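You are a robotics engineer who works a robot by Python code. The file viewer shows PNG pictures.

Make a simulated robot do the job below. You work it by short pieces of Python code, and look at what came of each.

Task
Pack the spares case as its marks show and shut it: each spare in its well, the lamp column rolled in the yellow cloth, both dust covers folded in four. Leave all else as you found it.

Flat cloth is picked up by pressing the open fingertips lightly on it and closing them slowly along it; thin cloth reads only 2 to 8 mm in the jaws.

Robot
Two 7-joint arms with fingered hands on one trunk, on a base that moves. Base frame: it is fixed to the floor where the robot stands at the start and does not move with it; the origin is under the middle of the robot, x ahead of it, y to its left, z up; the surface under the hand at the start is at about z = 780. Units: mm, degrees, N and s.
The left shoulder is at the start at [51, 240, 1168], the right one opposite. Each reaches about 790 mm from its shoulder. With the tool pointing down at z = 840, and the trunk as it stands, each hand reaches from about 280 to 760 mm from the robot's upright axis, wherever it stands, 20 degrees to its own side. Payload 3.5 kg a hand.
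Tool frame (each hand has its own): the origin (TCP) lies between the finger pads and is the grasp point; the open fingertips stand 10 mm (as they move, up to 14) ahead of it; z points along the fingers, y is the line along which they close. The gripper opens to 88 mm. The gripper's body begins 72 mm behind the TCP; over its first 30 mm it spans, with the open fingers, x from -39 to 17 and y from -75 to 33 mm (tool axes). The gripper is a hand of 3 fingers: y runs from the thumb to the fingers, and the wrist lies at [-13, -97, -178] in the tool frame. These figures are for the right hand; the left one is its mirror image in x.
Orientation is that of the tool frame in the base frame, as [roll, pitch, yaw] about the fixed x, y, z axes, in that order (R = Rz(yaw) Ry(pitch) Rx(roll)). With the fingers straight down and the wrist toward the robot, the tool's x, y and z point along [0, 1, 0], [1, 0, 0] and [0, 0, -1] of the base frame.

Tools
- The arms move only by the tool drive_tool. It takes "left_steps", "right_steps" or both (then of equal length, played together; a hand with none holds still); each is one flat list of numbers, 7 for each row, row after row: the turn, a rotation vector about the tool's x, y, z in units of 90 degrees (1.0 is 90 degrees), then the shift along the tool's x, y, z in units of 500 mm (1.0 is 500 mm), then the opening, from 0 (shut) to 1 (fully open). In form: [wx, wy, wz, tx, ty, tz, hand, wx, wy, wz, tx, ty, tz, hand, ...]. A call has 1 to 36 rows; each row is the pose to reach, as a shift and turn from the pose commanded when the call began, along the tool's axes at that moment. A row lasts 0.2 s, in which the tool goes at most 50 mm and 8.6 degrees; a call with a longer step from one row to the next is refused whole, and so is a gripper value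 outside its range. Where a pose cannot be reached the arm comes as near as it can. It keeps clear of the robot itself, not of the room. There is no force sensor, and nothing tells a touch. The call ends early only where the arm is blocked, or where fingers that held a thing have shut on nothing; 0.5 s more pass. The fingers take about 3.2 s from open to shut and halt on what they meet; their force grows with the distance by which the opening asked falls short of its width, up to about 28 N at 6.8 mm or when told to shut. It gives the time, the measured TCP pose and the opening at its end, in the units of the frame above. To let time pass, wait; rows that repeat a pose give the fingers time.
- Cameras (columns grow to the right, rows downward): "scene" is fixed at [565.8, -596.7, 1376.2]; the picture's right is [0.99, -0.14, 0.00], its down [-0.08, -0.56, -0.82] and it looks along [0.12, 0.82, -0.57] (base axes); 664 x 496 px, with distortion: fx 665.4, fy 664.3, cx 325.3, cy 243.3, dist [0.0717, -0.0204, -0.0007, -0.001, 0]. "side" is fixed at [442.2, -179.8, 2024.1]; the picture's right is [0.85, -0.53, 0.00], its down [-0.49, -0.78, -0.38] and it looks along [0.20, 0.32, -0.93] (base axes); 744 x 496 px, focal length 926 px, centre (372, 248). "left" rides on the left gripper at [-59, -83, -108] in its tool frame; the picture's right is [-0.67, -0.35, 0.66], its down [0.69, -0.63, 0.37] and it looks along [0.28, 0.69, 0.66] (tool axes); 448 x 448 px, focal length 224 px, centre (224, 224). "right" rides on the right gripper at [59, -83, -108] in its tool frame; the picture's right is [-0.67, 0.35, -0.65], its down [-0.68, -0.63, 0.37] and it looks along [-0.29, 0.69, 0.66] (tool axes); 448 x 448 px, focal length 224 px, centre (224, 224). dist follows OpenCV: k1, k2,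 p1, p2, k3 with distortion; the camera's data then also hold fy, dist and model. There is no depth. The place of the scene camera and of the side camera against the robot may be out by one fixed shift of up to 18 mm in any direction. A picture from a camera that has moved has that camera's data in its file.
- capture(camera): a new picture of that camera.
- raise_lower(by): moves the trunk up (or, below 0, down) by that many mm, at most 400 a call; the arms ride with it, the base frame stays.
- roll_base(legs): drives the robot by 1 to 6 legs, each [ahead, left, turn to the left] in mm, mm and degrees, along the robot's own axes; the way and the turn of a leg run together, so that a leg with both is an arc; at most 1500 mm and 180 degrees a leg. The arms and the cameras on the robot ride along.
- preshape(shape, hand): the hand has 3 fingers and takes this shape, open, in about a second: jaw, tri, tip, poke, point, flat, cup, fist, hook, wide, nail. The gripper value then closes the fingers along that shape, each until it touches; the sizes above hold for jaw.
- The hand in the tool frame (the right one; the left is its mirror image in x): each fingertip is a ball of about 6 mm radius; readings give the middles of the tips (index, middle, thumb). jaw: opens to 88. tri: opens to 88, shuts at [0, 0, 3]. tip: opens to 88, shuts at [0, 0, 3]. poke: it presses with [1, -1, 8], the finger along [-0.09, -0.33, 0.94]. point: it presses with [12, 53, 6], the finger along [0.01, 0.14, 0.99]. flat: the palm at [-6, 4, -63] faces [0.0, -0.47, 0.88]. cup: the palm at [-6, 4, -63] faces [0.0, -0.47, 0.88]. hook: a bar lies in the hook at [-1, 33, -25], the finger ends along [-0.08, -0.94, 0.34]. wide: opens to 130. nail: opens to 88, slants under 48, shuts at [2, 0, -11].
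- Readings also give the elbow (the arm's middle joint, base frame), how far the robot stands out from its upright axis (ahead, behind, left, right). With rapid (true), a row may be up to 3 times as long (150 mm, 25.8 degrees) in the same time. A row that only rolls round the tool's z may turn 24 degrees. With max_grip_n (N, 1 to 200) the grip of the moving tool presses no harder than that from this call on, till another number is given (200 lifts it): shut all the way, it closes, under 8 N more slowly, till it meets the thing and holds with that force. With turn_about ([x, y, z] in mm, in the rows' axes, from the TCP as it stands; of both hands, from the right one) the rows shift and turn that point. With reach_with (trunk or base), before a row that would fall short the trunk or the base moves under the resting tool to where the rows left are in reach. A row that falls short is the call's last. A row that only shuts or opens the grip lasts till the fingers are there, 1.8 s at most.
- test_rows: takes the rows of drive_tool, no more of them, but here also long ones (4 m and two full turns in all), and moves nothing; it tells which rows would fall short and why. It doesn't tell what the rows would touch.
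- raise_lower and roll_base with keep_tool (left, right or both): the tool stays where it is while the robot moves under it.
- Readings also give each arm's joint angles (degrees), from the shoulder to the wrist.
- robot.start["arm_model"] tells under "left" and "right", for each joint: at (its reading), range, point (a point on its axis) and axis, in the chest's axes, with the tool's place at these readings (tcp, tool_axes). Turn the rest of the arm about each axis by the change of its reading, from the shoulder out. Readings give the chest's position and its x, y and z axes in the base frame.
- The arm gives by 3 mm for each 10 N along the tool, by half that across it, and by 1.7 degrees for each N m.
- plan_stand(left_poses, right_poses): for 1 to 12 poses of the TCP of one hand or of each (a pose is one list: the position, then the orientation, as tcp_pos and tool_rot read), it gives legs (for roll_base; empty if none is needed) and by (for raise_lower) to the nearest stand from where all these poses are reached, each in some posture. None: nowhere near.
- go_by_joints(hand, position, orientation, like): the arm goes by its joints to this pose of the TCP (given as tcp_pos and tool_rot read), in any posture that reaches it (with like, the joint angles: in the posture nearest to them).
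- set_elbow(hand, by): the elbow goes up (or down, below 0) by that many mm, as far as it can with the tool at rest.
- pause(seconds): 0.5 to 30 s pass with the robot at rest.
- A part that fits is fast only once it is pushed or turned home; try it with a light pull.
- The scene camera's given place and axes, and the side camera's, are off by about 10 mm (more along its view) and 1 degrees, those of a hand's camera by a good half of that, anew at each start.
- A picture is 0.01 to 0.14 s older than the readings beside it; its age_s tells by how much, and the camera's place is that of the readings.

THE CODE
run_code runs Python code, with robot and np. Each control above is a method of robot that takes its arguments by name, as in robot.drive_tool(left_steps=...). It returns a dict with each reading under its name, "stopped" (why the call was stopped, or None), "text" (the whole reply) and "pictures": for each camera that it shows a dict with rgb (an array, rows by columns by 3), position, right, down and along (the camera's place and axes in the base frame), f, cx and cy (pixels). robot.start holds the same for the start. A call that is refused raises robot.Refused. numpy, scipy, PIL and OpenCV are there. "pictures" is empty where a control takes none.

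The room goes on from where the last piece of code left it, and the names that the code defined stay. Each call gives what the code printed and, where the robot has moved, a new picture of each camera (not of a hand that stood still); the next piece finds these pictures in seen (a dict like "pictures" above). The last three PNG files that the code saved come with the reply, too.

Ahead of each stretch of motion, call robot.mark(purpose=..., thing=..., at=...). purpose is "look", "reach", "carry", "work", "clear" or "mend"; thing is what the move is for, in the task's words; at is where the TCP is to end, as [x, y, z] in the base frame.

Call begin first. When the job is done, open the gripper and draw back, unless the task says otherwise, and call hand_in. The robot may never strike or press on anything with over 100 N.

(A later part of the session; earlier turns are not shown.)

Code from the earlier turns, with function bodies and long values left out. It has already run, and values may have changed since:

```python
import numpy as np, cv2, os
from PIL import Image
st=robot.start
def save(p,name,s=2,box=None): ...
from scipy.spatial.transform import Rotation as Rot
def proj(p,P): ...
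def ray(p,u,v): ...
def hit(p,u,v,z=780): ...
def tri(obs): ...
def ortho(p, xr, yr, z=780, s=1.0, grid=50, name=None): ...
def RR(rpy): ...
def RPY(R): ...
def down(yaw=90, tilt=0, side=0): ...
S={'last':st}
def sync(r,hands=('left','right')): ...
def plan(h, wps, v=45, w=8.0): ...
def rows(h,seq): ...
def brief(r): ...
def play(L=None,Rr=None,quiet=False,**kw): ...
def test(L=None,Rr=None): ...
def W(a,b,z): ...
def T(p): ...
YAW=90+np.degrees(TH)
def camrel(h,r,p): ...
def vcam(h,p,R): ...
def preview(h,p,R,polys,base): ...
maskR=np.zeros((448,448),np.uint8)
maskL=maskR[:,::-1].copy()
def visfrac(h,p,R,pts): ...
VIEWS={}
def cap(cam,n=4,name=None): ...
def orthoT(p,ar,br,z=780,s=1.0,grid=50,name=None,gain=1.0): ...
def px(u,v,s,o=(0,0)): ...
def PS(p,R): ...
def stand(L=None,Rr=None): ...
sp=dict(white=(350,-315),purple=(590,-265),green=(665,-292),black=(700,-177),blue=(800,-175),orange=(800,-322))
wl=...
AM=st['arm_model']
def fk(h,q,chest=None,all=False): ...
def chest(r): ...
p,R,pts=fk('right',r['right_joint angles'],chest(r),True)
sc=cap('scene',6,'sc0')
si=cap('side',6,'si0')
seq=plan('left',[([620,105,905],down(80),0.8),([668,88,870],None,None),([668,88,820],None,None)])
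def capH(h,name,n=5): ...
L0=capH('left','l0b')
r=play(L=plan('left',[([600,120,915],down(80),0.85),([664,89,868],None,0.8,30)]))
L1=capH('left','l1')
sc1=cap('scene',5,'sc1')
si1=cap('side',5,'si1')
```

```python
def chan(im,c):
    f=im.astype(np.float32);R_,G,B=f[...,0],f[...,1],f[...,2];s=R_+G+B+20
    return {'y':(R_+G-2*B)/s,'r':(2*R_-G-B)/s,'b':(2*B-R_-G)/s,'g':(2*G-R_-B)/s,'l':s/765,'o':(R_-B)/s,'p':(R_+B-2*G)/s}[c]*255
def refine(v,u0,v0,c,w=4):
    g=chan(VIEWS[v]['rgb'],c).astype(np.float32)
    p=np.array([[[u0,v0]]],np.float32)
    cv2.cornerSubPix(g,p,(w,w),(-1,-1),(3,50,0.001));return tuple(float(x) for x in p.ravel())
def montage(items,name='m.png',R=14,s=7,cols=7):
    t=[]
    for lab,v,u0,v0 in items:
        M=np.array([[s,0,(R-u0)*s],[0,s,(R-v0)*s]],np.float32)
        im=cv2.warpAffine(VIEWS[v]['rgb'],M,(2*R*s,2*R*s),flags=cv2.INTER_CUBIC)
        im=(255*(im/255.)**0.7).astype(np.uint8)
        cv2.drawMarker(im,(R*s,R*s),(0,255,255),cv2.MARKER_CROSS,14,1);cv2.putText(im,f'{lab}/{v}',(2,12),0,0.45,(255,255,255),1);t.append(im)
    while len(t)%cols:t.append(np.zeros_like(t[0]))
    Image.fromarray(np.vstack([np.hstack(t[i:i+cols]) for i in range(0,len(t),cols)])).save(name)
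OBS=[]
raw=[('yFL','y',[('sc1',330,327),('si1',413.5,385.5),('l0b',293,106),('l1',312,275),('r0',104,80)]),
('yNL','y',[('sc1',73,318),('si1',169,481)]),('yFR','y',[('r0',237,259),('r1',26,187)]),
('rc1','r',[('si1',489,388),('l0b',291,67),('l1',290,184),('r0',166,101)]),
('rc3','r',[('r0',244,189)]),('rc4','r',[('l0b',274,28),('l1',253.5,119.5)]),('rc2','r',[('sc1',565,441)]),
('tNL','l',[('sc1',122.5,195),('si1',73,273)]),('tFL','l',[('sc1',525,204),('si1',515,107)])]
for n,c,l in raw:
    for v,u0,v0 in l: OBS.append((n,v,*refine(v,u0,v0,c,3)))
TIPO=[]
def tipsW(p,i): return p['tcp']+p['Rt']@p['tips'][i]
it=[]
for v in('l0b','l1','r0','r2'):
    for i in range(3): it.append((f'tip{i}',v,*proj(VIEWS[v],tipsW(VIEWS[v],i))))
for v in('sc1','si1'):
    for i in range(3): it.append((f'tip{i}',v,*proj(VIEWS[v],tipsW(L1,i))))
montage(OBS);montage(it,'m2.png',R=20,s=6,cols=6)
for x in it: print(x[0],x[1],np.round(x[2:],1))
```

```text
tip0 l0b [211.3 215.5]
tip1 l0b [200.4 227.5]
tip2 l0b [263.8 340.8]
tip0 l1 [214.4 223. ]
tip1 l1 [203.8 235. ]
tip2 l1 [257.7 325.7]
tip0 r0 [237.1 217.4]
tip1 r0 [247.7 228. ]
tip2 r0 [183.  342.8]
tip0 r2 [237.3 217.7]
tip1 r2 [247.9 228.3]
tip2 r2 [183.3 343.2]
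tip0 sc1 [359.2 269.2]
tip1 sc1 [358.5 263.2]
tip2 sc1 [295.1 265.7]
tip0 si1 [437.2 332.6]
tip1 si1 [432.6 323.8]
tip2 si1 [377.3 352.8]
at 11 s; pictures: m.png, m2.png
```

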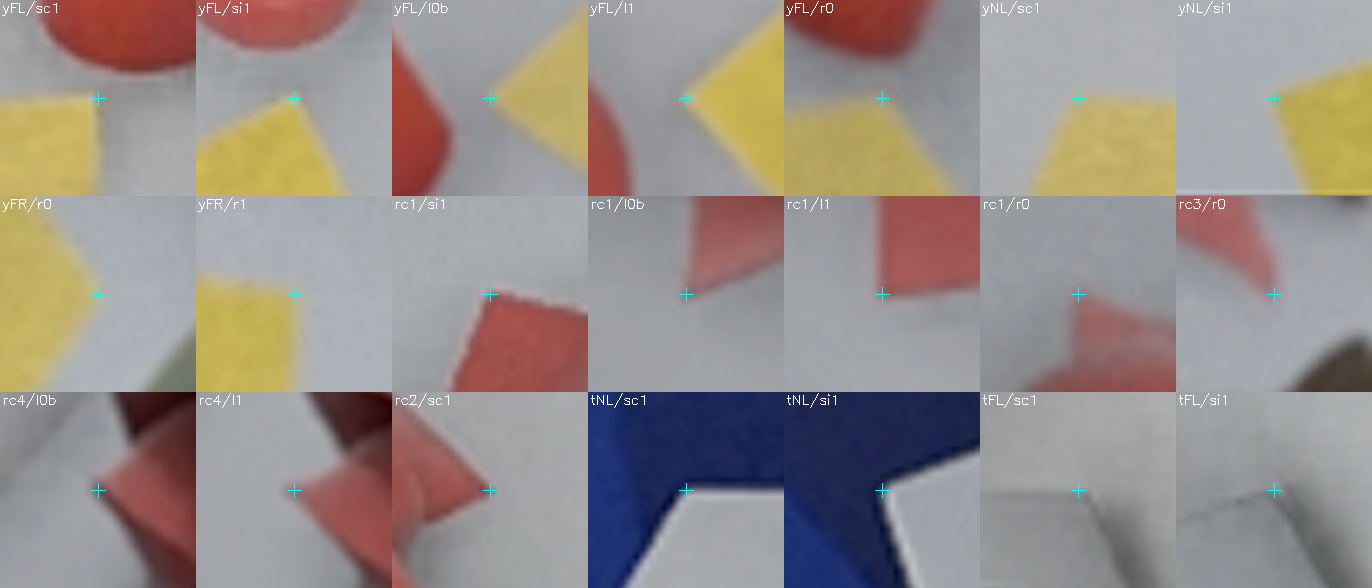

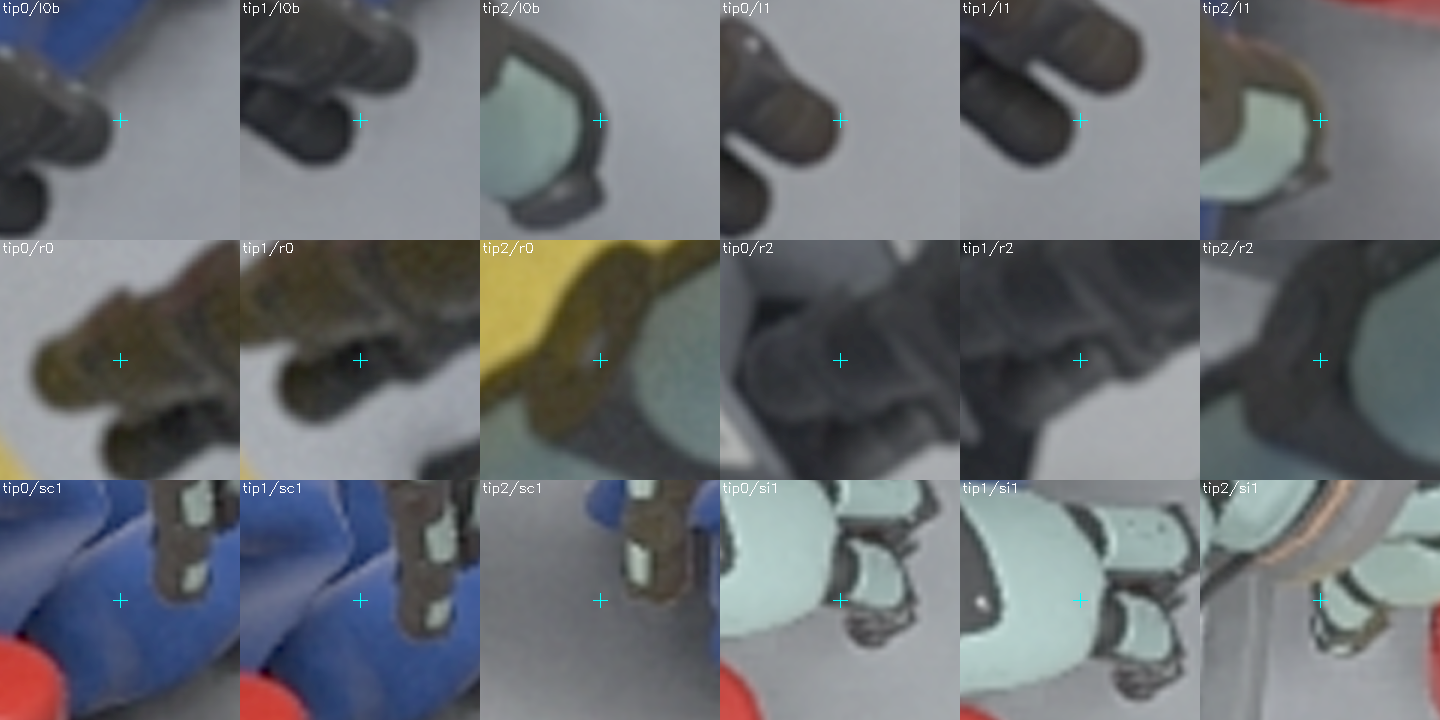

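```python
from scipy.optimize import least_squares
VIEWS['r1'].update(tcp=np.array([379.0,-290.4,1091.5]),Rt=RR([-180,-0.2,35.1]))
OBS=[o for o in OBS if o[0] not in('rc2','rc3')]
OBS=[o+(0.5,) for o in OBS]
OBS+=[('wblue','r1',*px(605,604,2.5),0.8),('wblue','r2',*px(432,486,3),0.6),('wred','r1',*px(588,691,2.5),0.8),('wred','r2',*px(280,532,3),0.5),
('lampTL','r1',*px(1172,612,5,(0,50)),0.6),('lampTL','r2',*px(583,280,3),0.6),('lampBL','r1',*px(1130,648,5,(0,50)),0.6),('lampBL','r2',*px(541,291,3),0.6),
('redtop','sc1',*px(628,893,4,(180,60)),0.7),('redtop','si1',*px(645,611,4,(250,200)),0.7),('redtop','l1',*px(754,833,3),0.8),('redtop','l0b',*px(782,287,3),0.8),('redtop','r0',*px(260,68,2.5),1.0)]
def T3(v,i,u,vv,sg,src=None): TIPO.append((v,tipsW(VIEWS[src or v],i),u,vv,sg))
TIPO=[]
T3('l0b',0,203.8,216.8,.7);T3('l0b',1,193.2,228.8,.7);T3('l0b',2,255.5,345.8,2.5);T3('l1',0,207.9,224.3,.7);T3('l1',1,196.5,236.3,.7);T3('l1',2,249.4,328.2,2.5)
T3('r0',0,228.4,219.7,.7);T3('r0',1,240,232.3,.7);T3('r0',2,166,363,2.5)
T3('sc1',0,369.7,265,.8,'l1');T3('sc1',2,304.3,260.7,.8,'l1');T3('si1',0,441.9,336.8,1,'l1');T3('si1',2,382.3,358,1,'l1')
CAMS=['scene','side','left','right']
CAL={c:np.zeros(6) for c in CAMS}
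def cal(p,x=None):
    if isinstance(p,str): p=VIEWS[p]
    if p.get('caled'): return p
    x=CAL[p['cam']] if x is None else x
    M=np.stack([p['right'],p['down'],p['along']],1);U,_,Vt=np.linalg.svd(M);M=U@Vt
    pos=p['position']+M@x[:3];M=M@Rot.from_rotvec(np.radians(x[3:])).as_matrix()
    q=dict(p);q.update(position=pos,right=M[:,0],down=M[:,1],along=M[:,2],caled=True);return q
PLANE=dict(yFL=1.5,yNL=1.5,yFR=1.5,tNL=0,tFL=0)
PT={}
def BA(verbose=True):
    names=sorted({o[0] for o in OBS});x0=list(np.concatenate([CAL[c] for c in CAMS]))+[780.]
    for n in names:
        ob=[(cal(o[1]),o[2],o[3]) for o in OBS if o[0]==n]
        x0+=list(tri(ob)[0] if len(ob)>1 else hit(*ob[0]))
    vs={o[1] for o in OBS}|{o[0] for o in TIPO}
    def res(x,show=False):
        C={v:cal(v,x[6*CAMS.index(VIEWS[v]['cam']):][:6]) for v in vs};P=dict(zip(names,x[25:].reshape(-1,3)));r=[]
        for n,v,u,vv,sg in OBS:
            e=proj(C[v],P[n])-[u,vv];r+=list(e/sg)
            if show and np.abs(e/sg).max()>1.5: print(n,v,e)
        for v,X,u,vv,sg in TIPO:
            e=proj(C[v],X)-[u,vv];r+=list(e/sg)
            if show and np.abs(e/sg).max()>1.5: print('tip',v,e)
        for i,c in enumerate(CAMS):
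            r+=list(x[6*i:6*i+3]/(15 if i<2 else 7))+list(x[6*i+3:6*i+6]/(1 if i<2 else 0.7))
        for n,h in PLANE.items():
            if n in P: r.append((P[n][2]-x[24]-h)/0.7)
        r.append((x[24]-780)/5)
        return np.array(r)
    s=least_squares(res,x0,loss='soft_l1',x_scale='jac');x=s.x
    for i,c in enumerate(CAMS): CAL[c]=x[6*i:6*i+6].copy()
    PT.update(zip(names,x[25:].reshape(-1,3)));S['zt']=x[24]
    cov=np.linalg.inv(s.jac.T@s.jac);sd=np.sqrt(np.diag(cov))
    if verbose:
        res(x,True);print('rms',np.sqrt(np.mean(s.fun**2)),'table z',x[24].round(1),sd[24].round(1))
        for i,c in enumerate(CAMS):print(c,CAL[c],sd[6*i:6*i+6])
        for i,n in enumerate(names):print(n,T(PT[n]).round(1),sd[25+3*i:28+3*i].round(1))
BA()
```

```text
tip r0 [0.1  1.13]
tip sc1 [-1.89 -0.29]
rms 0.5815524875059909 table z 777.8 1.5
scene [ 0.56  9.31 -7.88  0.22 -0.82 -0.55] [6.79 4.03 7.58 0.26 0.45 0.28]
side [-10.44  -3.94  14.2    0.04   0.3    0.27] [11.62 10.53 10.48  0.51  0.54  0.42]
left [ 2.66 -2.79 -0.25 -0.54  0.97 -0.29] [1.89 0.92 1.42 0.26 0.57 0.39]
right [ 4.56 -4.01  8.6  -0.39  0.84 -0.55] [1.   1.12 1.75 0.23 0.28 0.16]
lampBL [ 695.  -567.2  840.7] [3.6 3.  4. ]
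lampTL [ 698.8 -568.7  872.8] [3.6 3.  3.7]
rc1 [728.  122.4 778.3] [1.6 0.8 1.9]
rc4 [822.8  95.7 807.1] [6.5 2.2 4.5]
redtop [642.2 195.8 830.5] [1.  0.8 1.4]
tFL [956.3 504.9 777.9] [4.6 4.5 1.6]
tNL [254.3 506.6 777.8] [4.5 5.1 1.7]
wblue [ 516.1 -570.   836.3] [3.  3.8 4.9]
wred [ 433.4 -515.4  835.1] [2.3 3.1 5.2]
yFL [634.7 166.1 779.5] [1.  0.9 1.4]
yFR [ 631.1 -158.   779.1] [1.6 1.2 1.6]
yNL [289.1 174.2 779.3] [3.1 2.9 1.5]
at 11 s; pictures: none, as the robot has not moved
```

```python
import scipy.ndimage as ndi
def blob(v,seed,c,R=60,thr=None,up=4,sign=1):
    p=VIEWS[v];u0,v0=int(round(seed[0])),int(round(seed[1]))
    g=sign*chan(p['rgb'],c);H,Wd=g.shape
    x0,y0,x1,y1=max(0,u0-R),max(0,v0-R),min(Wd,u0+R),min(H,v0+R)
    f=p['rgb'].astype(np.float32)
    if c!='l':
        R_,G,B=f[...,0],f[...,1],f[...,2]
        g=sign*{'y':R_+G-2*B,'r':2*R_-G-B,'b':2*B-R_-G,'g':2*G-R_-B,'o':R_-B,'p':R_+B-2*G}[c]
    G_=cv2.resize(g[y0:y1,x0:x1],None,fx=up,fy=up,interpolation=cv2.INTER_CUBIC)
    su,sv=int((u0-x0+.5)*up),int((v0-y0+.5)*up)
    if thr is None:
        bg=np.median(np.r_[G_[0],G_[-1],G_[:,0],G_[:,-1]]);fg=np.median(G_[sv-2*up:sv+2*up,su-2*up:su+2*up])
        m=G_>bg+0.35*(fg-bg);lab,_=ndi.label(m);m=lab==lab[sv,su]
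        inner=ndi.binary_erosion(m,iterations=2*up)&~ndi.binary_erosion(m,iterations=3*up)
        if inner.sum()>5: fg=np.percentile(G_[inner],30)
        thr=(bg+fg)/2
    lab,_=ndi.label(G_>thr);m=ndi.binary_fill_holes(lab==lab[sv,su])
    cs,_=cv2.findContours(m.astype(np.uint8),cv2.RETR_EXTERNAL,cv2.CHAIN_APPROX_NONE)
    return (max(cs,key=len)[:,0]+.5)/up-.5+[x0,y0]
ANG=np.linspace(0,2*np.pi,72,endpoint=False);DIRS=np.stack([np.cos(ANG),np.sin(ANG)],1)
def circ(c,r,z,n=72):
    t=np.linspace(0,2*np.pi,n,endpoint=False);return np.stack([c[0]+r*np.cos(t),c[1]+r*np.sin(t),np.full(n,z)],1)
def fitcyl(obs,c0,r0,h0,zt=None,rtop=False,show='f.png'):
    zt=S['zt'] if zt is None else zt
    sup=[(cal(v),(C@DIRS.T).max(0)+.12) for v,C in obs]
    def model(x): return np.vstack([circ(x,x[2],zt+.5),circ(x,x[4] if rtop else x[2],zt+x[3])])
    def res(x): return np.concatenate([(proj(p,model(x))@DIRS.T).max(0)-s for p,s in sup])
    s=least_squares(res,[c0[0],c0[1],r0,h0]+([r0] if rtop else []),loss='cauchy',f_scale=.5);x=s.x
    print('ab',T([x[0],x[1],0])[:2].round(1),'xy',x[:2].round(1),'d',(2*x[2]).round(1),'h',x[3].round(1),'dtop',(2*x[-1]).round(1) if rtop else '','med',np.median(np.abs(s.fun)).round(2))
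    t=[]
    for v,C in obs:
        m=C.mean(0);R=max(18,np.abs(C-m).max()*1.3);k=150/R;M=np.array([[k,0,150-m[0]*k],[0,k,150-m[1]*k]])
        im=cv2.warpAffine(VIEWS[v]['rgb'],M,(300,300),flags=cv2.INTER_CUBIC)
        for q in (C[::4]-m)*k+150: cv2.circle(im,tuple(q.round().astype(int)),0,(255,255,255))
        uv=(proj(cal(v),model(x))-m)*k+150
        cv2.polylines(im,[uv[:72].round().astype(np.int32),uv[72:].round().astype(np.int32)],True,(0,255,255),1);t.append(im)
    S['fit']=np.hstack(t)
    if show:Image.fromarray(S['fit']).save(show)
    return x
c0=W(642,196,805)
ob=[(v,blob(v,proj(cal(v),c0),'r',R=50 if v=='l1' else 32)) for v in('l1','l0b','sc0','si0','r0')]
xr=fitcyl(ob,c0,19,52,rtop=True)
```

```text
ab [641.8 194.2] xy [665.   85.6] d 38.2 h 54.5 dtop 36.0 med 0.23
at 11 s; pictures: f.png
```

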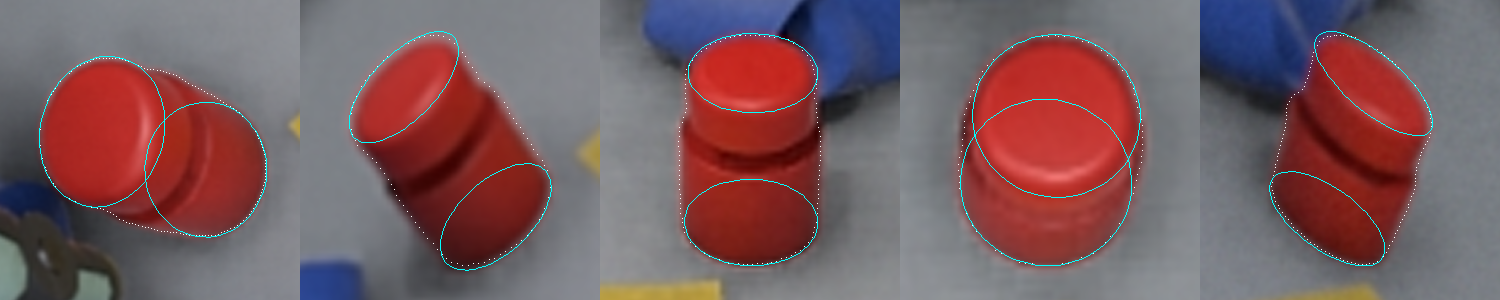

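```python
r=play(L=plan('left',[([664.8,85.2,850],None,0.68,20),([664.8,85.2,826],None,0.62,15),(None,None,0.0)]),max_grip_n=12)
print(r['left_fingertips'])
L2=capH('left','l2');save(L2,'l.png',3)
```

```text
t=13.4 stop=None
 left: [664.1, 84.7, 827.6] [179.8, -0.1, 80.0] w=27.4 el=[309.0, 239.0, 999.0] q=[57.3, 11.4, -23.8, 55.3, 38.2, -72.2, 41.0]
 right: [233.5, -536.0, 1060.4] [-179.9, 29.7, 60.6] w=87.9 el=[-62.0, -521.0, 1116.0] q=[-35.8, 68.1, 60.4, 143.1, 98.6, -133.5, 81.1]
 base=[-0.2, 1.8, 0.0] chest=[7.0, -1.7, 1170.6] trunk=[-247.0, 207.0]
[[-5.2, 17.7, 2.8], [8.9, 19.4, 3.5], [-0.5, -23.4, 2.9]]
at 13 s; pictures: scene, left, side, l.png
```

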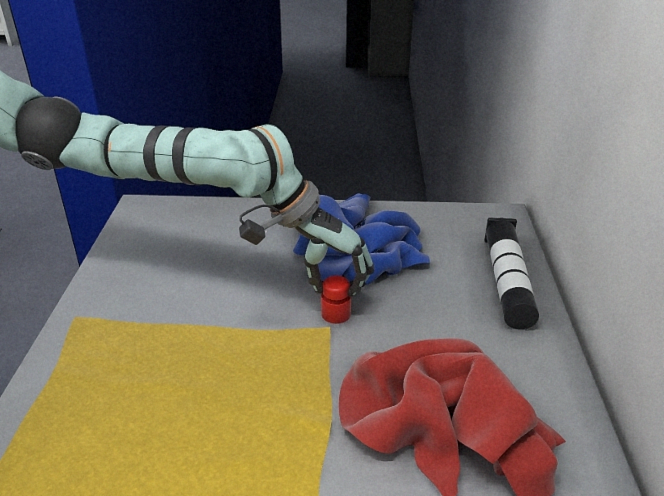

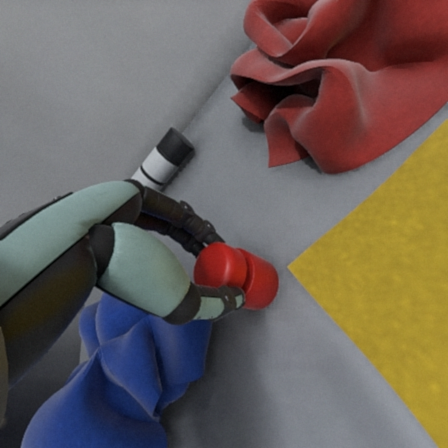

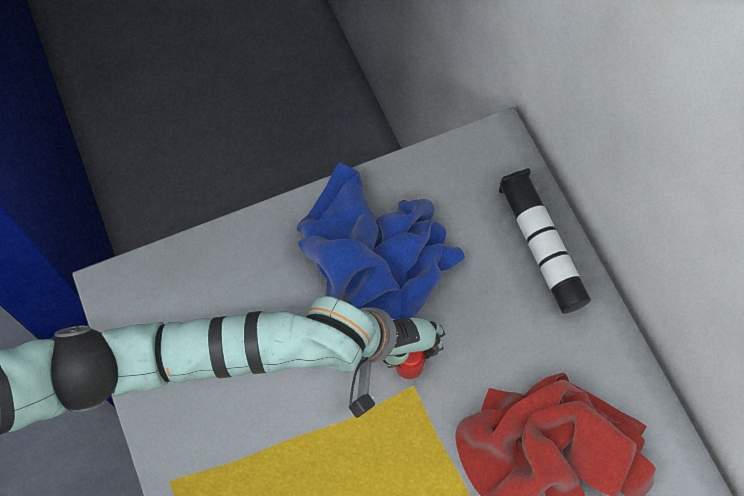

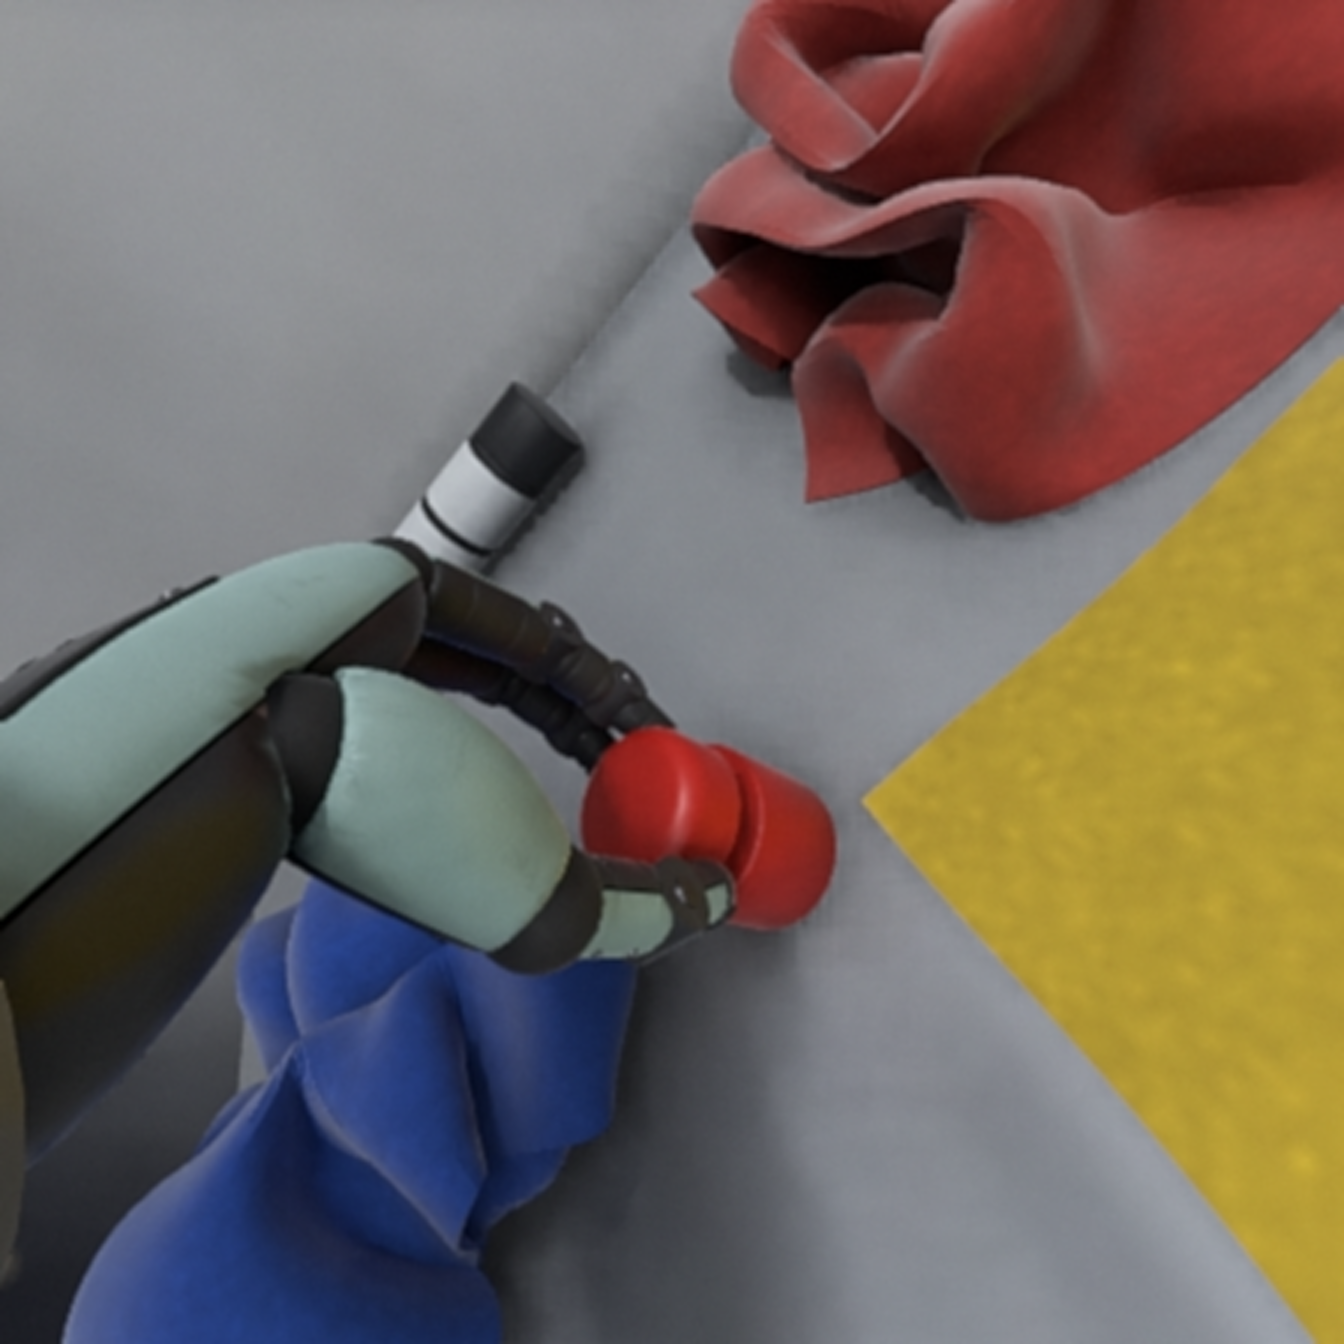

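```python
for n,c in (('yFL','y'),('rc1','r'),('rc4','r')):
    OBS.append((n,'l2',*refine('l2',*{'yFL':px(863,800,3),'rc1':px(806,502,3),'rc4':px(693,293,3)}[n],c,3),0.5))
BA(False)
SP={}
fits=[]
for k,c,seed,d,h,R,sg in(('blue','b',(55,95),56,40,30,1),('black','l',(54,155),30,35,22,-1),('orange','o',(132,134),25,45,18,1),('green','g',(128,183),20,45,18,1),('purple','p',(114,213),17,50,18,1)):
    print(k,end=' ');c0=hit(cal('r1'),*seed,800)
    SP[k]=fitcyl([('r1',blob('r1',seed,c,R=R,sign=sg))],c0,d/2,h,show=None);fits.append(S['fit'])
Image.fromarray(np.hstack(fits)).save('f.png')
print('white',[T(hit(cal('r1'),*px(822,1433,5,(0,50)),z)).round() for z in(810,820,830)])
print('right wall',T(hit(cal('r2'),*px(610,1110,3),0)),T(hit(cal('r2'),*px(560,1340,3),0)))
def ik(h,p,R,ch,q0=None,elbow=None):
    lo,hi=np.array(AM[h]['range']).T
    q0=np.clip(np.array(S['last'][h+'_joint angles'] if q0 is None else q0,float),lo+3.1,hi-3.1)
    def res(q):
        a,b,pts=fk(h,q,ch,True)
        return np.r_[a-p,300*Rot.from_matrix(R.T@b).as_rotvec(),0.003*(q-q0)]
    s=least_squares(res,q0,bounds=(lo+3,hi-3));return s.x,np.linalg.norm(s.fun[:6]),fk(h,s.x,ch,True)[2]
def chest_at(a,b,hd,r=None):
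    r=S['last'] if r is None else r;c,C=chest(r);x,y,t=r['robot x, y, heading']
    Rz=Rot.from_euler('z',hd-t,degrees=True).as_matrix()
    return W(a,b,0)+Rz@(c-[x,y,0]),Rz@C
for hd in(-9.5,-25,-35):
  ch=chest_at(0,-330,hd)
  for k in('blue','orange','green'):
    q,e,pts=ik('left',np.r_[SP[k][:2],815],down(YAW-10),ch);print(hd,k,round(e),q.round())
```

```text
blue ab [ 804.3 -195.3] xy [ 761.1 -325.4] d 54.7 h 52.1 dtop  med 0.15
black ab [ 696.4 -192.9] xy [ 655.  -305.2] d 31.8 h 46.5 dtop  med 0.1
orange ab [ 795.9 -339.6] xy [ 728.9 -466.3] d 27.9 h 43.6 dtop  med 0.19
green ab [ 660.6 -312.7] xy [ 600.  -417.4] d 21.8 h 45.6 dtop  med 0.15
purple ab [ 592.8 -282. ] xy [ 538.1 -376. ] d 22.0 h 40.1 dtop  med 0.27
white [array([ 361., -337.,  810.]), array([ 362., -332.,  820.]), array([ 363., -326.,  830.])]
right wall [   -4.72 -2899.8      0.  ] [ -622.52 -2948.57     0.  ]
-9.5 blue 78 [ 81.  14. -87.  11. 104. -33.  15.]
-9.5 orange 98 [ 84.   3. -88.  11.  89. -35.  36.]
-9.5 green 0 [ 63.   3. -27.  43.  33. -66.  45.]
-25 blue 24 [ 75.  29. -82.  11. 109. -37.  11.]
-25 orange 41 [ 80.  17. -88.  11.  96. -38.  34.]
-25 green 0 [ 44.  19. -17.  72.  35. -82.  53.]
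-35 blue 0 [ 57.  38. -10.  28.  51. -54.  16.]
-35 orange 7 [ 75.  27. -80.  11.  95. -40.  32.]
-35 green 0 [ 33.  25.  -7.  84.  36. -88.  55.]
at 13 s; pictures: f.png
```

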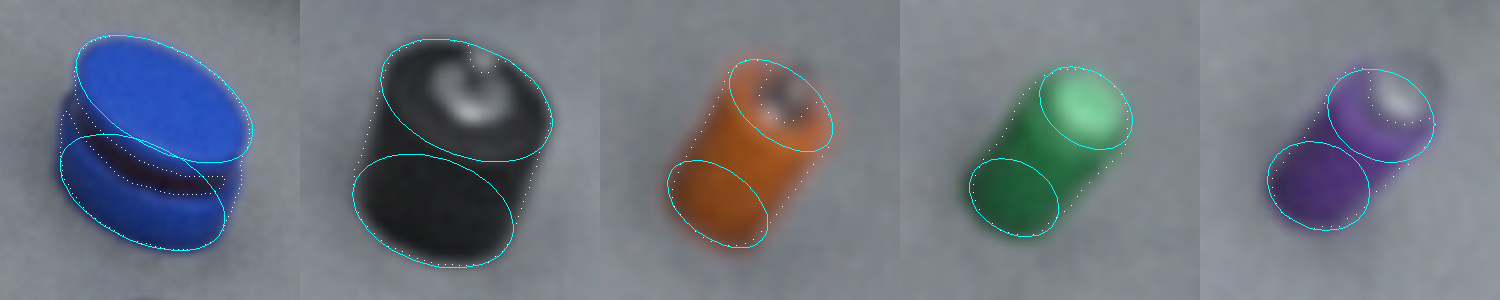

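```python
for x in(740,770,800,830,860,900,940):
    a={'left_steps':rows('left',[(np.array([x,240,815.]),down(90),0)])}
    print(x,robot.test_rows(**a)['text'].split('left fingertips')[0])
```

```text
740 left hand would fall short: row 1 (row 1: the arm is stretched; short by 33.0 mm and 2.0 degrees; the last pose is in reach with the trunk moved by -100.0 mm; with reach_with the robot looks for a place from which the rows are in reach)

770 left hand would fall short: row 1 (row 1: the arm is stretched; short by 82.0 mm and 4.0 degrees; the last pose is in reach with the trunk moved by -150.0 mm; with reach_with the robot looks for a place from which the rows are in reach)

800 left hand would fall short: row 1 (row 1: the arm is stretched; short by 119.0 mm and 6.0 degrees; the last pose is in reach with the trunk moved by -200.0 mm; with reach_with the robot looks for a place from which the rows are in reach)

830 left hand would fall short: row 1 (row 1: the arm is stretched; short by 151.0 mm and 7.0 degrees; the last pose is in reach with the trunk moved by -200.0 mm; with reach_with the robot looks for a place from which the rows are in reach)

860 left hand would fall short: row 1 (row 1: the arm is stretched; short by 180.0 mm and 7.0 degrees; no clear posture reaches the last pose from here; it does with the base 100.0 mm ahead and 0.0 to the left and the trunk moved by -150.0; with reach_with the robot looks for a place from which the rows are in reach)

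900 left hand would fall short: row 1 (row 1: the arm is stretched; short by 219.0 mm and 8.0 degrees; no clear posture reaches the last pose from here; it does with the base 200.0 mm ahead and 0.0 to the left and the trunk moved by -150.0; with reach_with the robot looks for a place from which the rows are in reach)

940 left hand would fall short: row 1 (row 1: the arm is stretched; short by 257.0 mm and 8.0 degrees; no clear posture reaches the last pose from here; it does with the base 200.0 mm ahead and 0.0 to the left and the trunk moved by -150.0; with reach_with the robot looks for a place from which the rows are in reach)
at 13 s; pictures: scene, side
```

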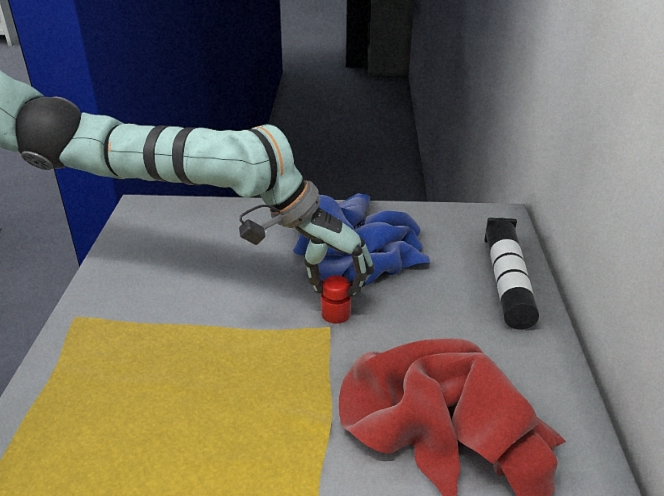

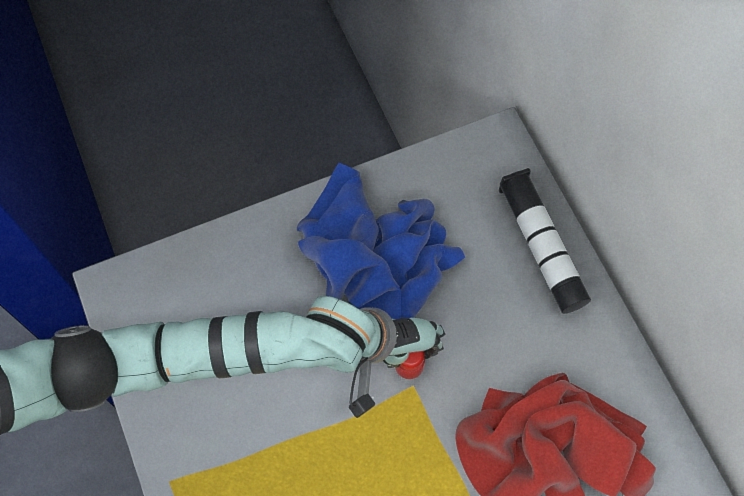

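```python
robot.mark(purpose='carry',thing='red spare',at=list(W(434,-515,850)))
r=play(L=plan('left',[([664.8,85.2,870],None,0,22),([600,70,950],None,0),([500,40,985],down(85),0)]))
print(r['left_fingertips'],r['stands out'])
L3=capH('left','l3')
```

```text
t=15.5 stop=None
 left: [499.7, 39.5, 986.6] [179.6, -0.2, 85.1] w=26.3 el=[292.0, 250.0, 978.0] q=[52.2, 12.5, -27.3, 110.2, 69.0, -142.8, 97.3]
 right: [233.5, -536.0, 1060.3] [-179.9, 29.7, 60.6] w=87.9 el=[-61.0, -521.0, 1117.0] q=[-35.7, 68.2, 60.2, 143.0, 98.5, -133.5, 81.2]
 base=[-0.2, 1.8, 0.0] chest=[6.4, -1.8, 1170.9] trunk=[-247.0, 207.0]
[[-5.4, 17.8, 4.5], [8.4, 17.9, 3.8], [-0.5, -23.4, 2.9]] [550.0, 230.0, 320.0, 590.0]
at 15 s; pictures: scene, left, side
```

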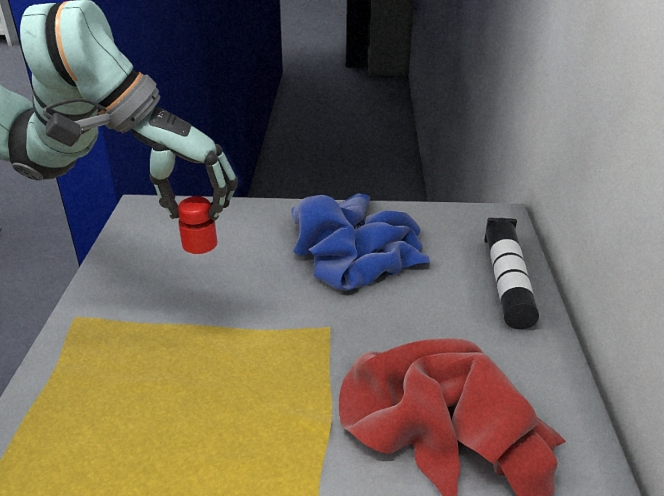

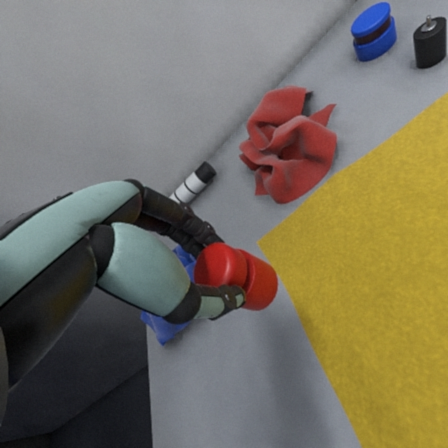

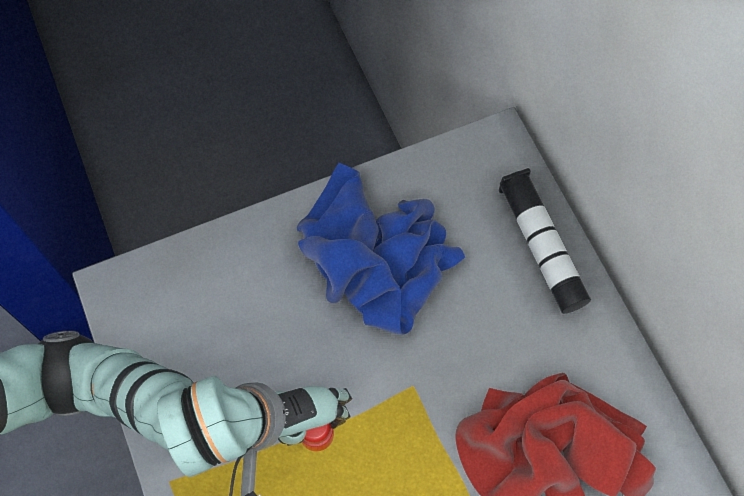

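```python
sc3=cap('scene',5,'sc3');si3=cap('side',5,'si3')
def basemove(legs,**kw):
    r0=S['last'];r=robot.roll_base(legs=[[float(x) for x in l] for l in legs],**kw);S['last']=r;sync(r);brief(r)
    if r['stopped']:print(r['text'])
    return r
r=basemove([[-57.6,-347,0],[0,0,-30]])
L4=capH('left','l4');R4=capH('right','r4');save(L4,'l.png',3);print(r['stands out'])
```

```text
t=19.0 stop=None
 left: [395.1, -555.4, 986.5] [179.8, -0.2, 54.8] w=26.3 el=[323.0, -269.0, 978.0] q=[52.2, 12.5, -27.2, 110.0, 69.3, -143.0, 97.4]
 right: [-125.4, -917.4, 1060.7] [-180.0, 29.9, 30.2] w=87.9 el=[-372.0, -756.0, 1118.0] q=[-35.9, 68.3, 60.3, 143.2, 98.4, -133.6, 81.4]
 base=[-57.1, -336.4, -30.4] chest=[-51.6, -342.0, 1170.9] trunk=[-247.0, 207.0]
[550.0, 250.0, 320.0, 590.0]
at 19 s; pictures: scene, right, left, side, l.png
```

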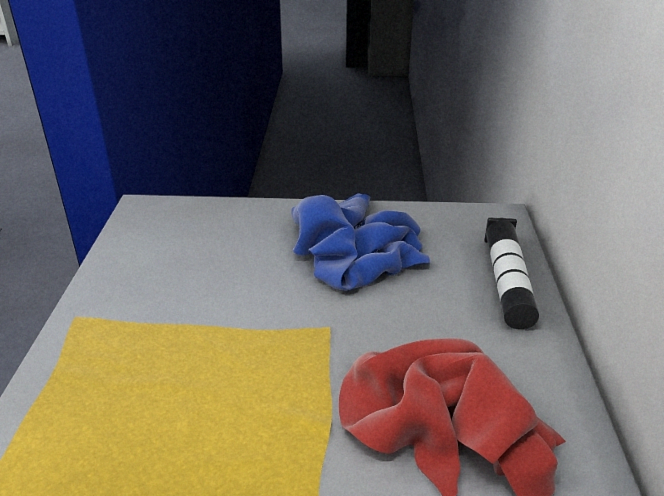

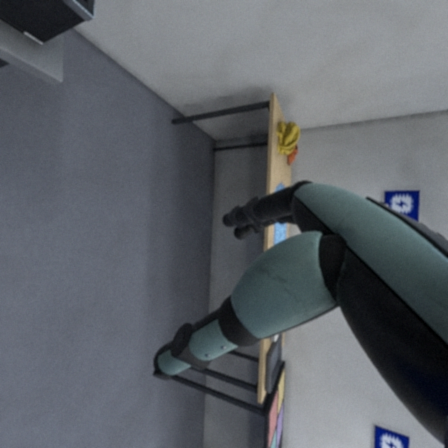

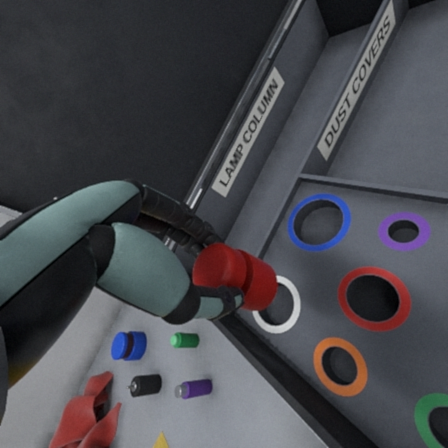

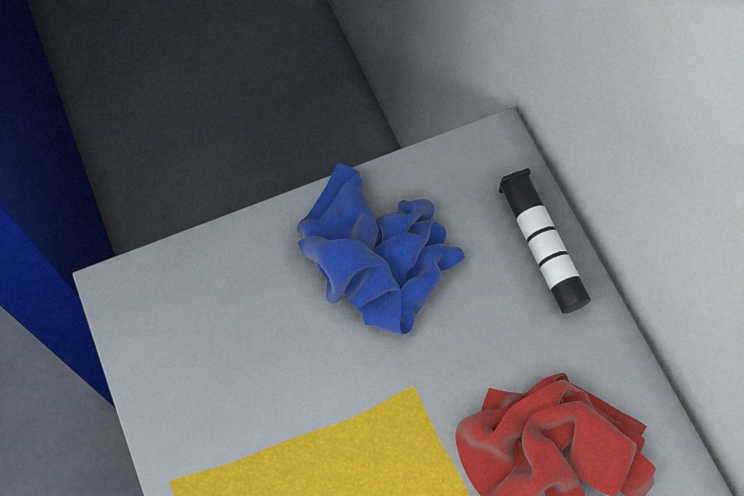

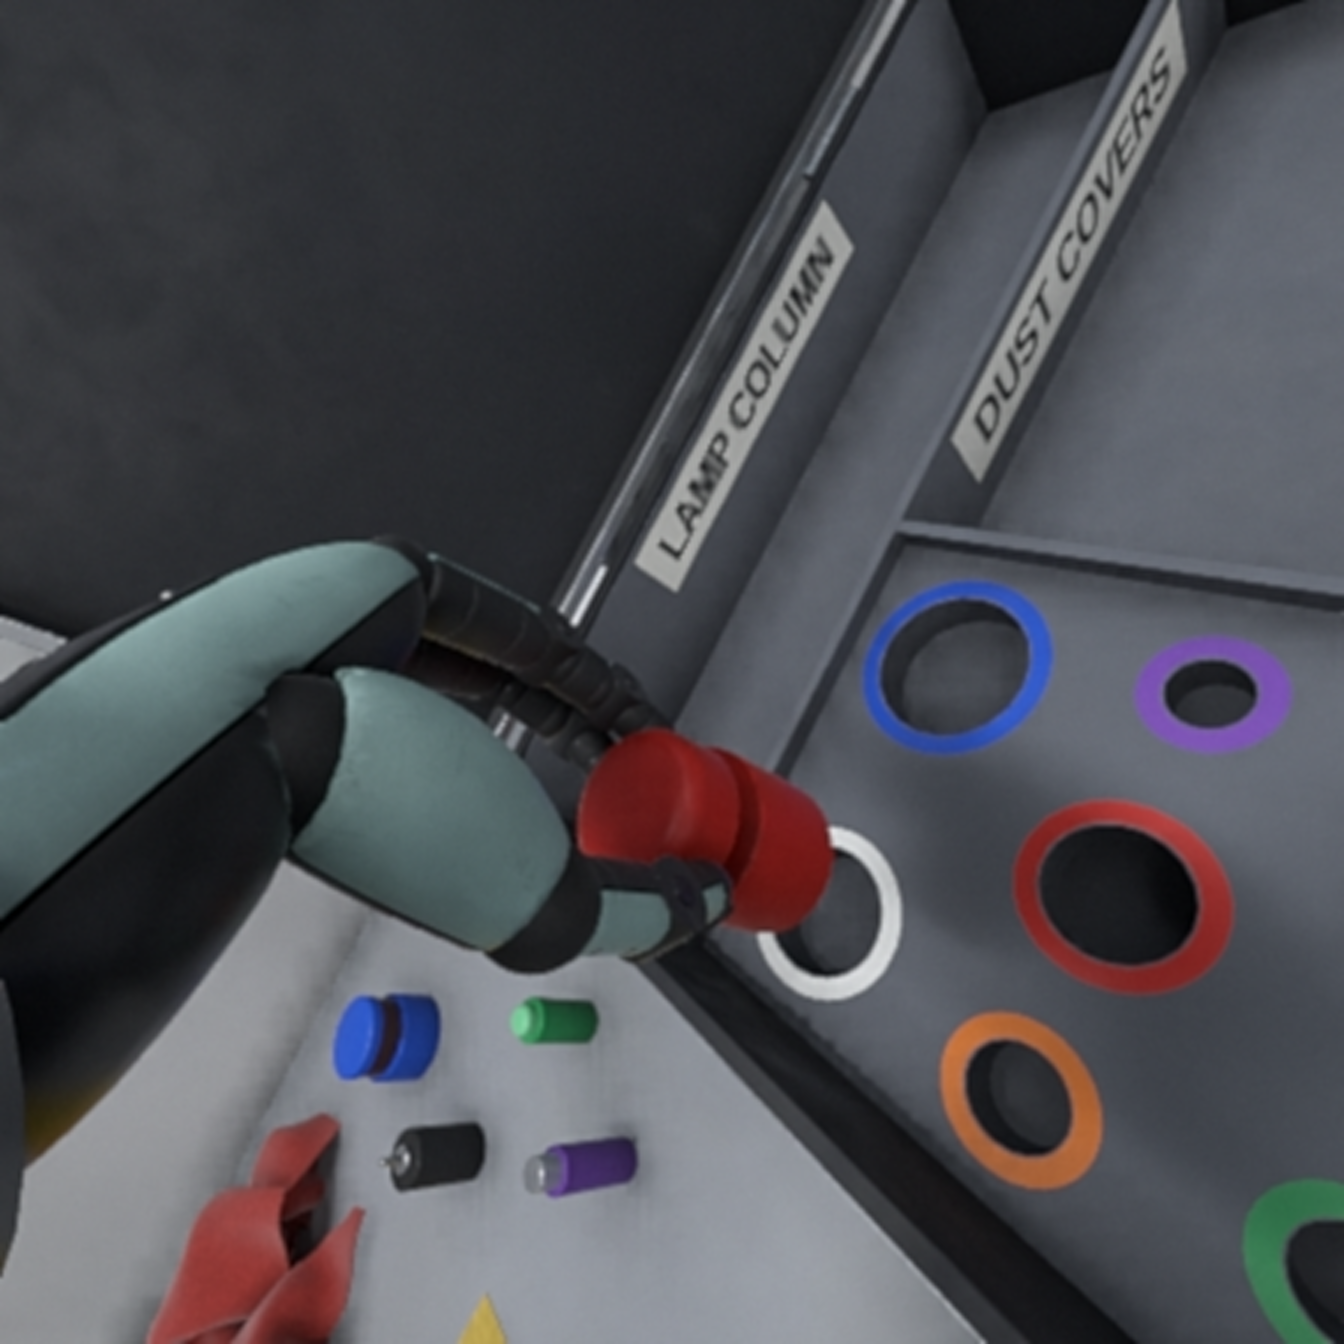

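```python
RC=dict(white='l',blue='b',orange='o',red='r',purple='p',green='g',black='l')
def lin(im,c):
    f=im.astype(np.float32);R_,G,B=f[...,0],f[...,1],f[...,2]
    return {'y':R_+G-2*B,'r':2*R_-G-B,'b':2*B-R_-G,'g':2*G-R_-B,'o':R_-B,'p':R_+B-2*G,'l':R_+G+B}[c]
def ringfit(v,k,c0,r0,z,win=7,outer=True,excl=None):
    p=cal(v);g=lin(p['rgb'],RC[k])*(-1 if k=='black' else 1)
    m={'left':maskL,'right':maskR}.get(p['cam']);c=np.array(c0[:2],float);r=r0
    for it,w in enumerate((win,4,2.5)):
        t=np.linspace(0,2*np.pi,120,endpoint=False);rs=r+np.arange(-w-1,w+1.01,.25)
        P=np.stack([c[0]+np.outer(np.cos(t),rs),c[1]+np.outer(np.sin(t),rs),np.full((120,len(rs)),z)],-1)
        uv=proj(p,P).astype(np.float32);pr=cv2.remap(g,uv[...,0],uv[...,1],cv2.INTER_CUBIC)
        d=ndi.gaussian_filter1d(pr,2.5,axis=1,order=1)*(-1 if outer else 1);d[:,:3]=0;d[:,-3:]=0
        i=d.argmax(1);st_=d.max(1);u=uv[np.arange(120),i]
        ok=(u>2).all(1)&(u<445).all(1)
        if m is not None: ok&=m[np.clip(u[:,1],0,447).astype(int),np.clip(u[:,0],0,447).astype(int)]==0
        if excl is not None: ok&=excl[np.clip(u[:,1],0,447).astype(int),np.clip(u[:,0],0,447).astype(int)]==0
        if ok.sum()<20: return None
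        ok&=st_>0.45*np.percentile(st_[ok],75);E=P[np.arange(120),i][ok,:2]
        s=least_squares(lambda x:np.hypot(*(E-x[:2]).T)-x[2],[*c,r],loss='cauchy',f_scale=.3);c,r=s.x[:2],s.x[2]
    return np.r_[c,z],r,(np.abs(s.fun)<.5).sum()/120
def heldmask(v,c,seed=(232,278)):
    m=np.zeros((448,448),np.uint8);C=blob(v,seed,c,R=60);cv2.fillPoly(m,[cv2.convexHull(C.round().astype(np.int32))],1);return cv2.dilate(m,np.ones((7,7)))
WELL=dict(white=(520,-452,33),blue=(516,-570,38),orange=(433,-440,24),red=(433,-513,29),purple=(432,-585,19),green=(355,-452,22),black=(354,-571,25))
RING={}
ex=heldmask('l4','r',(222,268))|heldmask('l4','r',(262,282))
for v in('r1','r2','l4'):
    for k,(a,b,r0) in WELL.items():
        if (v=='r1' and k not in('red','blue','white')) or (v=='l4' and k=='black'): continue
        f=ringfit(v,k,W(a,b,0),r0,833,excl=ex if v=='l4' else None)
        if f: RING[v,k]=f;print(v,k,T(f[0]),round(f[1],1),round(f[2],2))
a=[orthoT(cal(v),(260,720),(-650,-380),z=833,s=2,gain=1.4) for v in('r2','l4')]
Image.fromarray(np.hstack(a)).save('o.png')
```

```text
r1 white [ 521.71 -463.69  833.  ] 34.3 0.36
r1 blue [ 519.   -576.92  833.  ] 39.4 0.22
r1 red [ 433.82 -521.75  833.  ] 30.9 0.25
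r2 white [ 523.46 -460.4   833.  ] 34.2 0.94
r2 blue [ 520.89 -574.82  833.  ] 39.0 0.62
r2 orange [ 436.34 -446.59  833.  ] 23.5 1.0
r2 red [ 435.98 -518.    833.  ] 29.5 0.9
r2 purple [ 435.68 -589.32  833.  ] 19.9 0.68
r2 green [ 359.49 -458.34  833.  ] 21.4 0.58
r2 black [ 359.02 -576.33  833.  ] 24.8 0.99
l4 white [ 520.47 -458.02  833.  ] 33.7 0.48
l4 blue [ 517.67 -571.67  833.  ] 38.6 0.98
l4 orange [ 434.18 -444.1   833.  ] 23.4 1.0
l4 red [ 433.7  -515.14  833.  ] 29.4 1.0
l4 purple [ 433.23 -586.24  833.  ] 19.8 1.0
l4 green [ 357.83 -455.63  833.  ] 21.4 0.35
at 19 s; pictures: o.png
```

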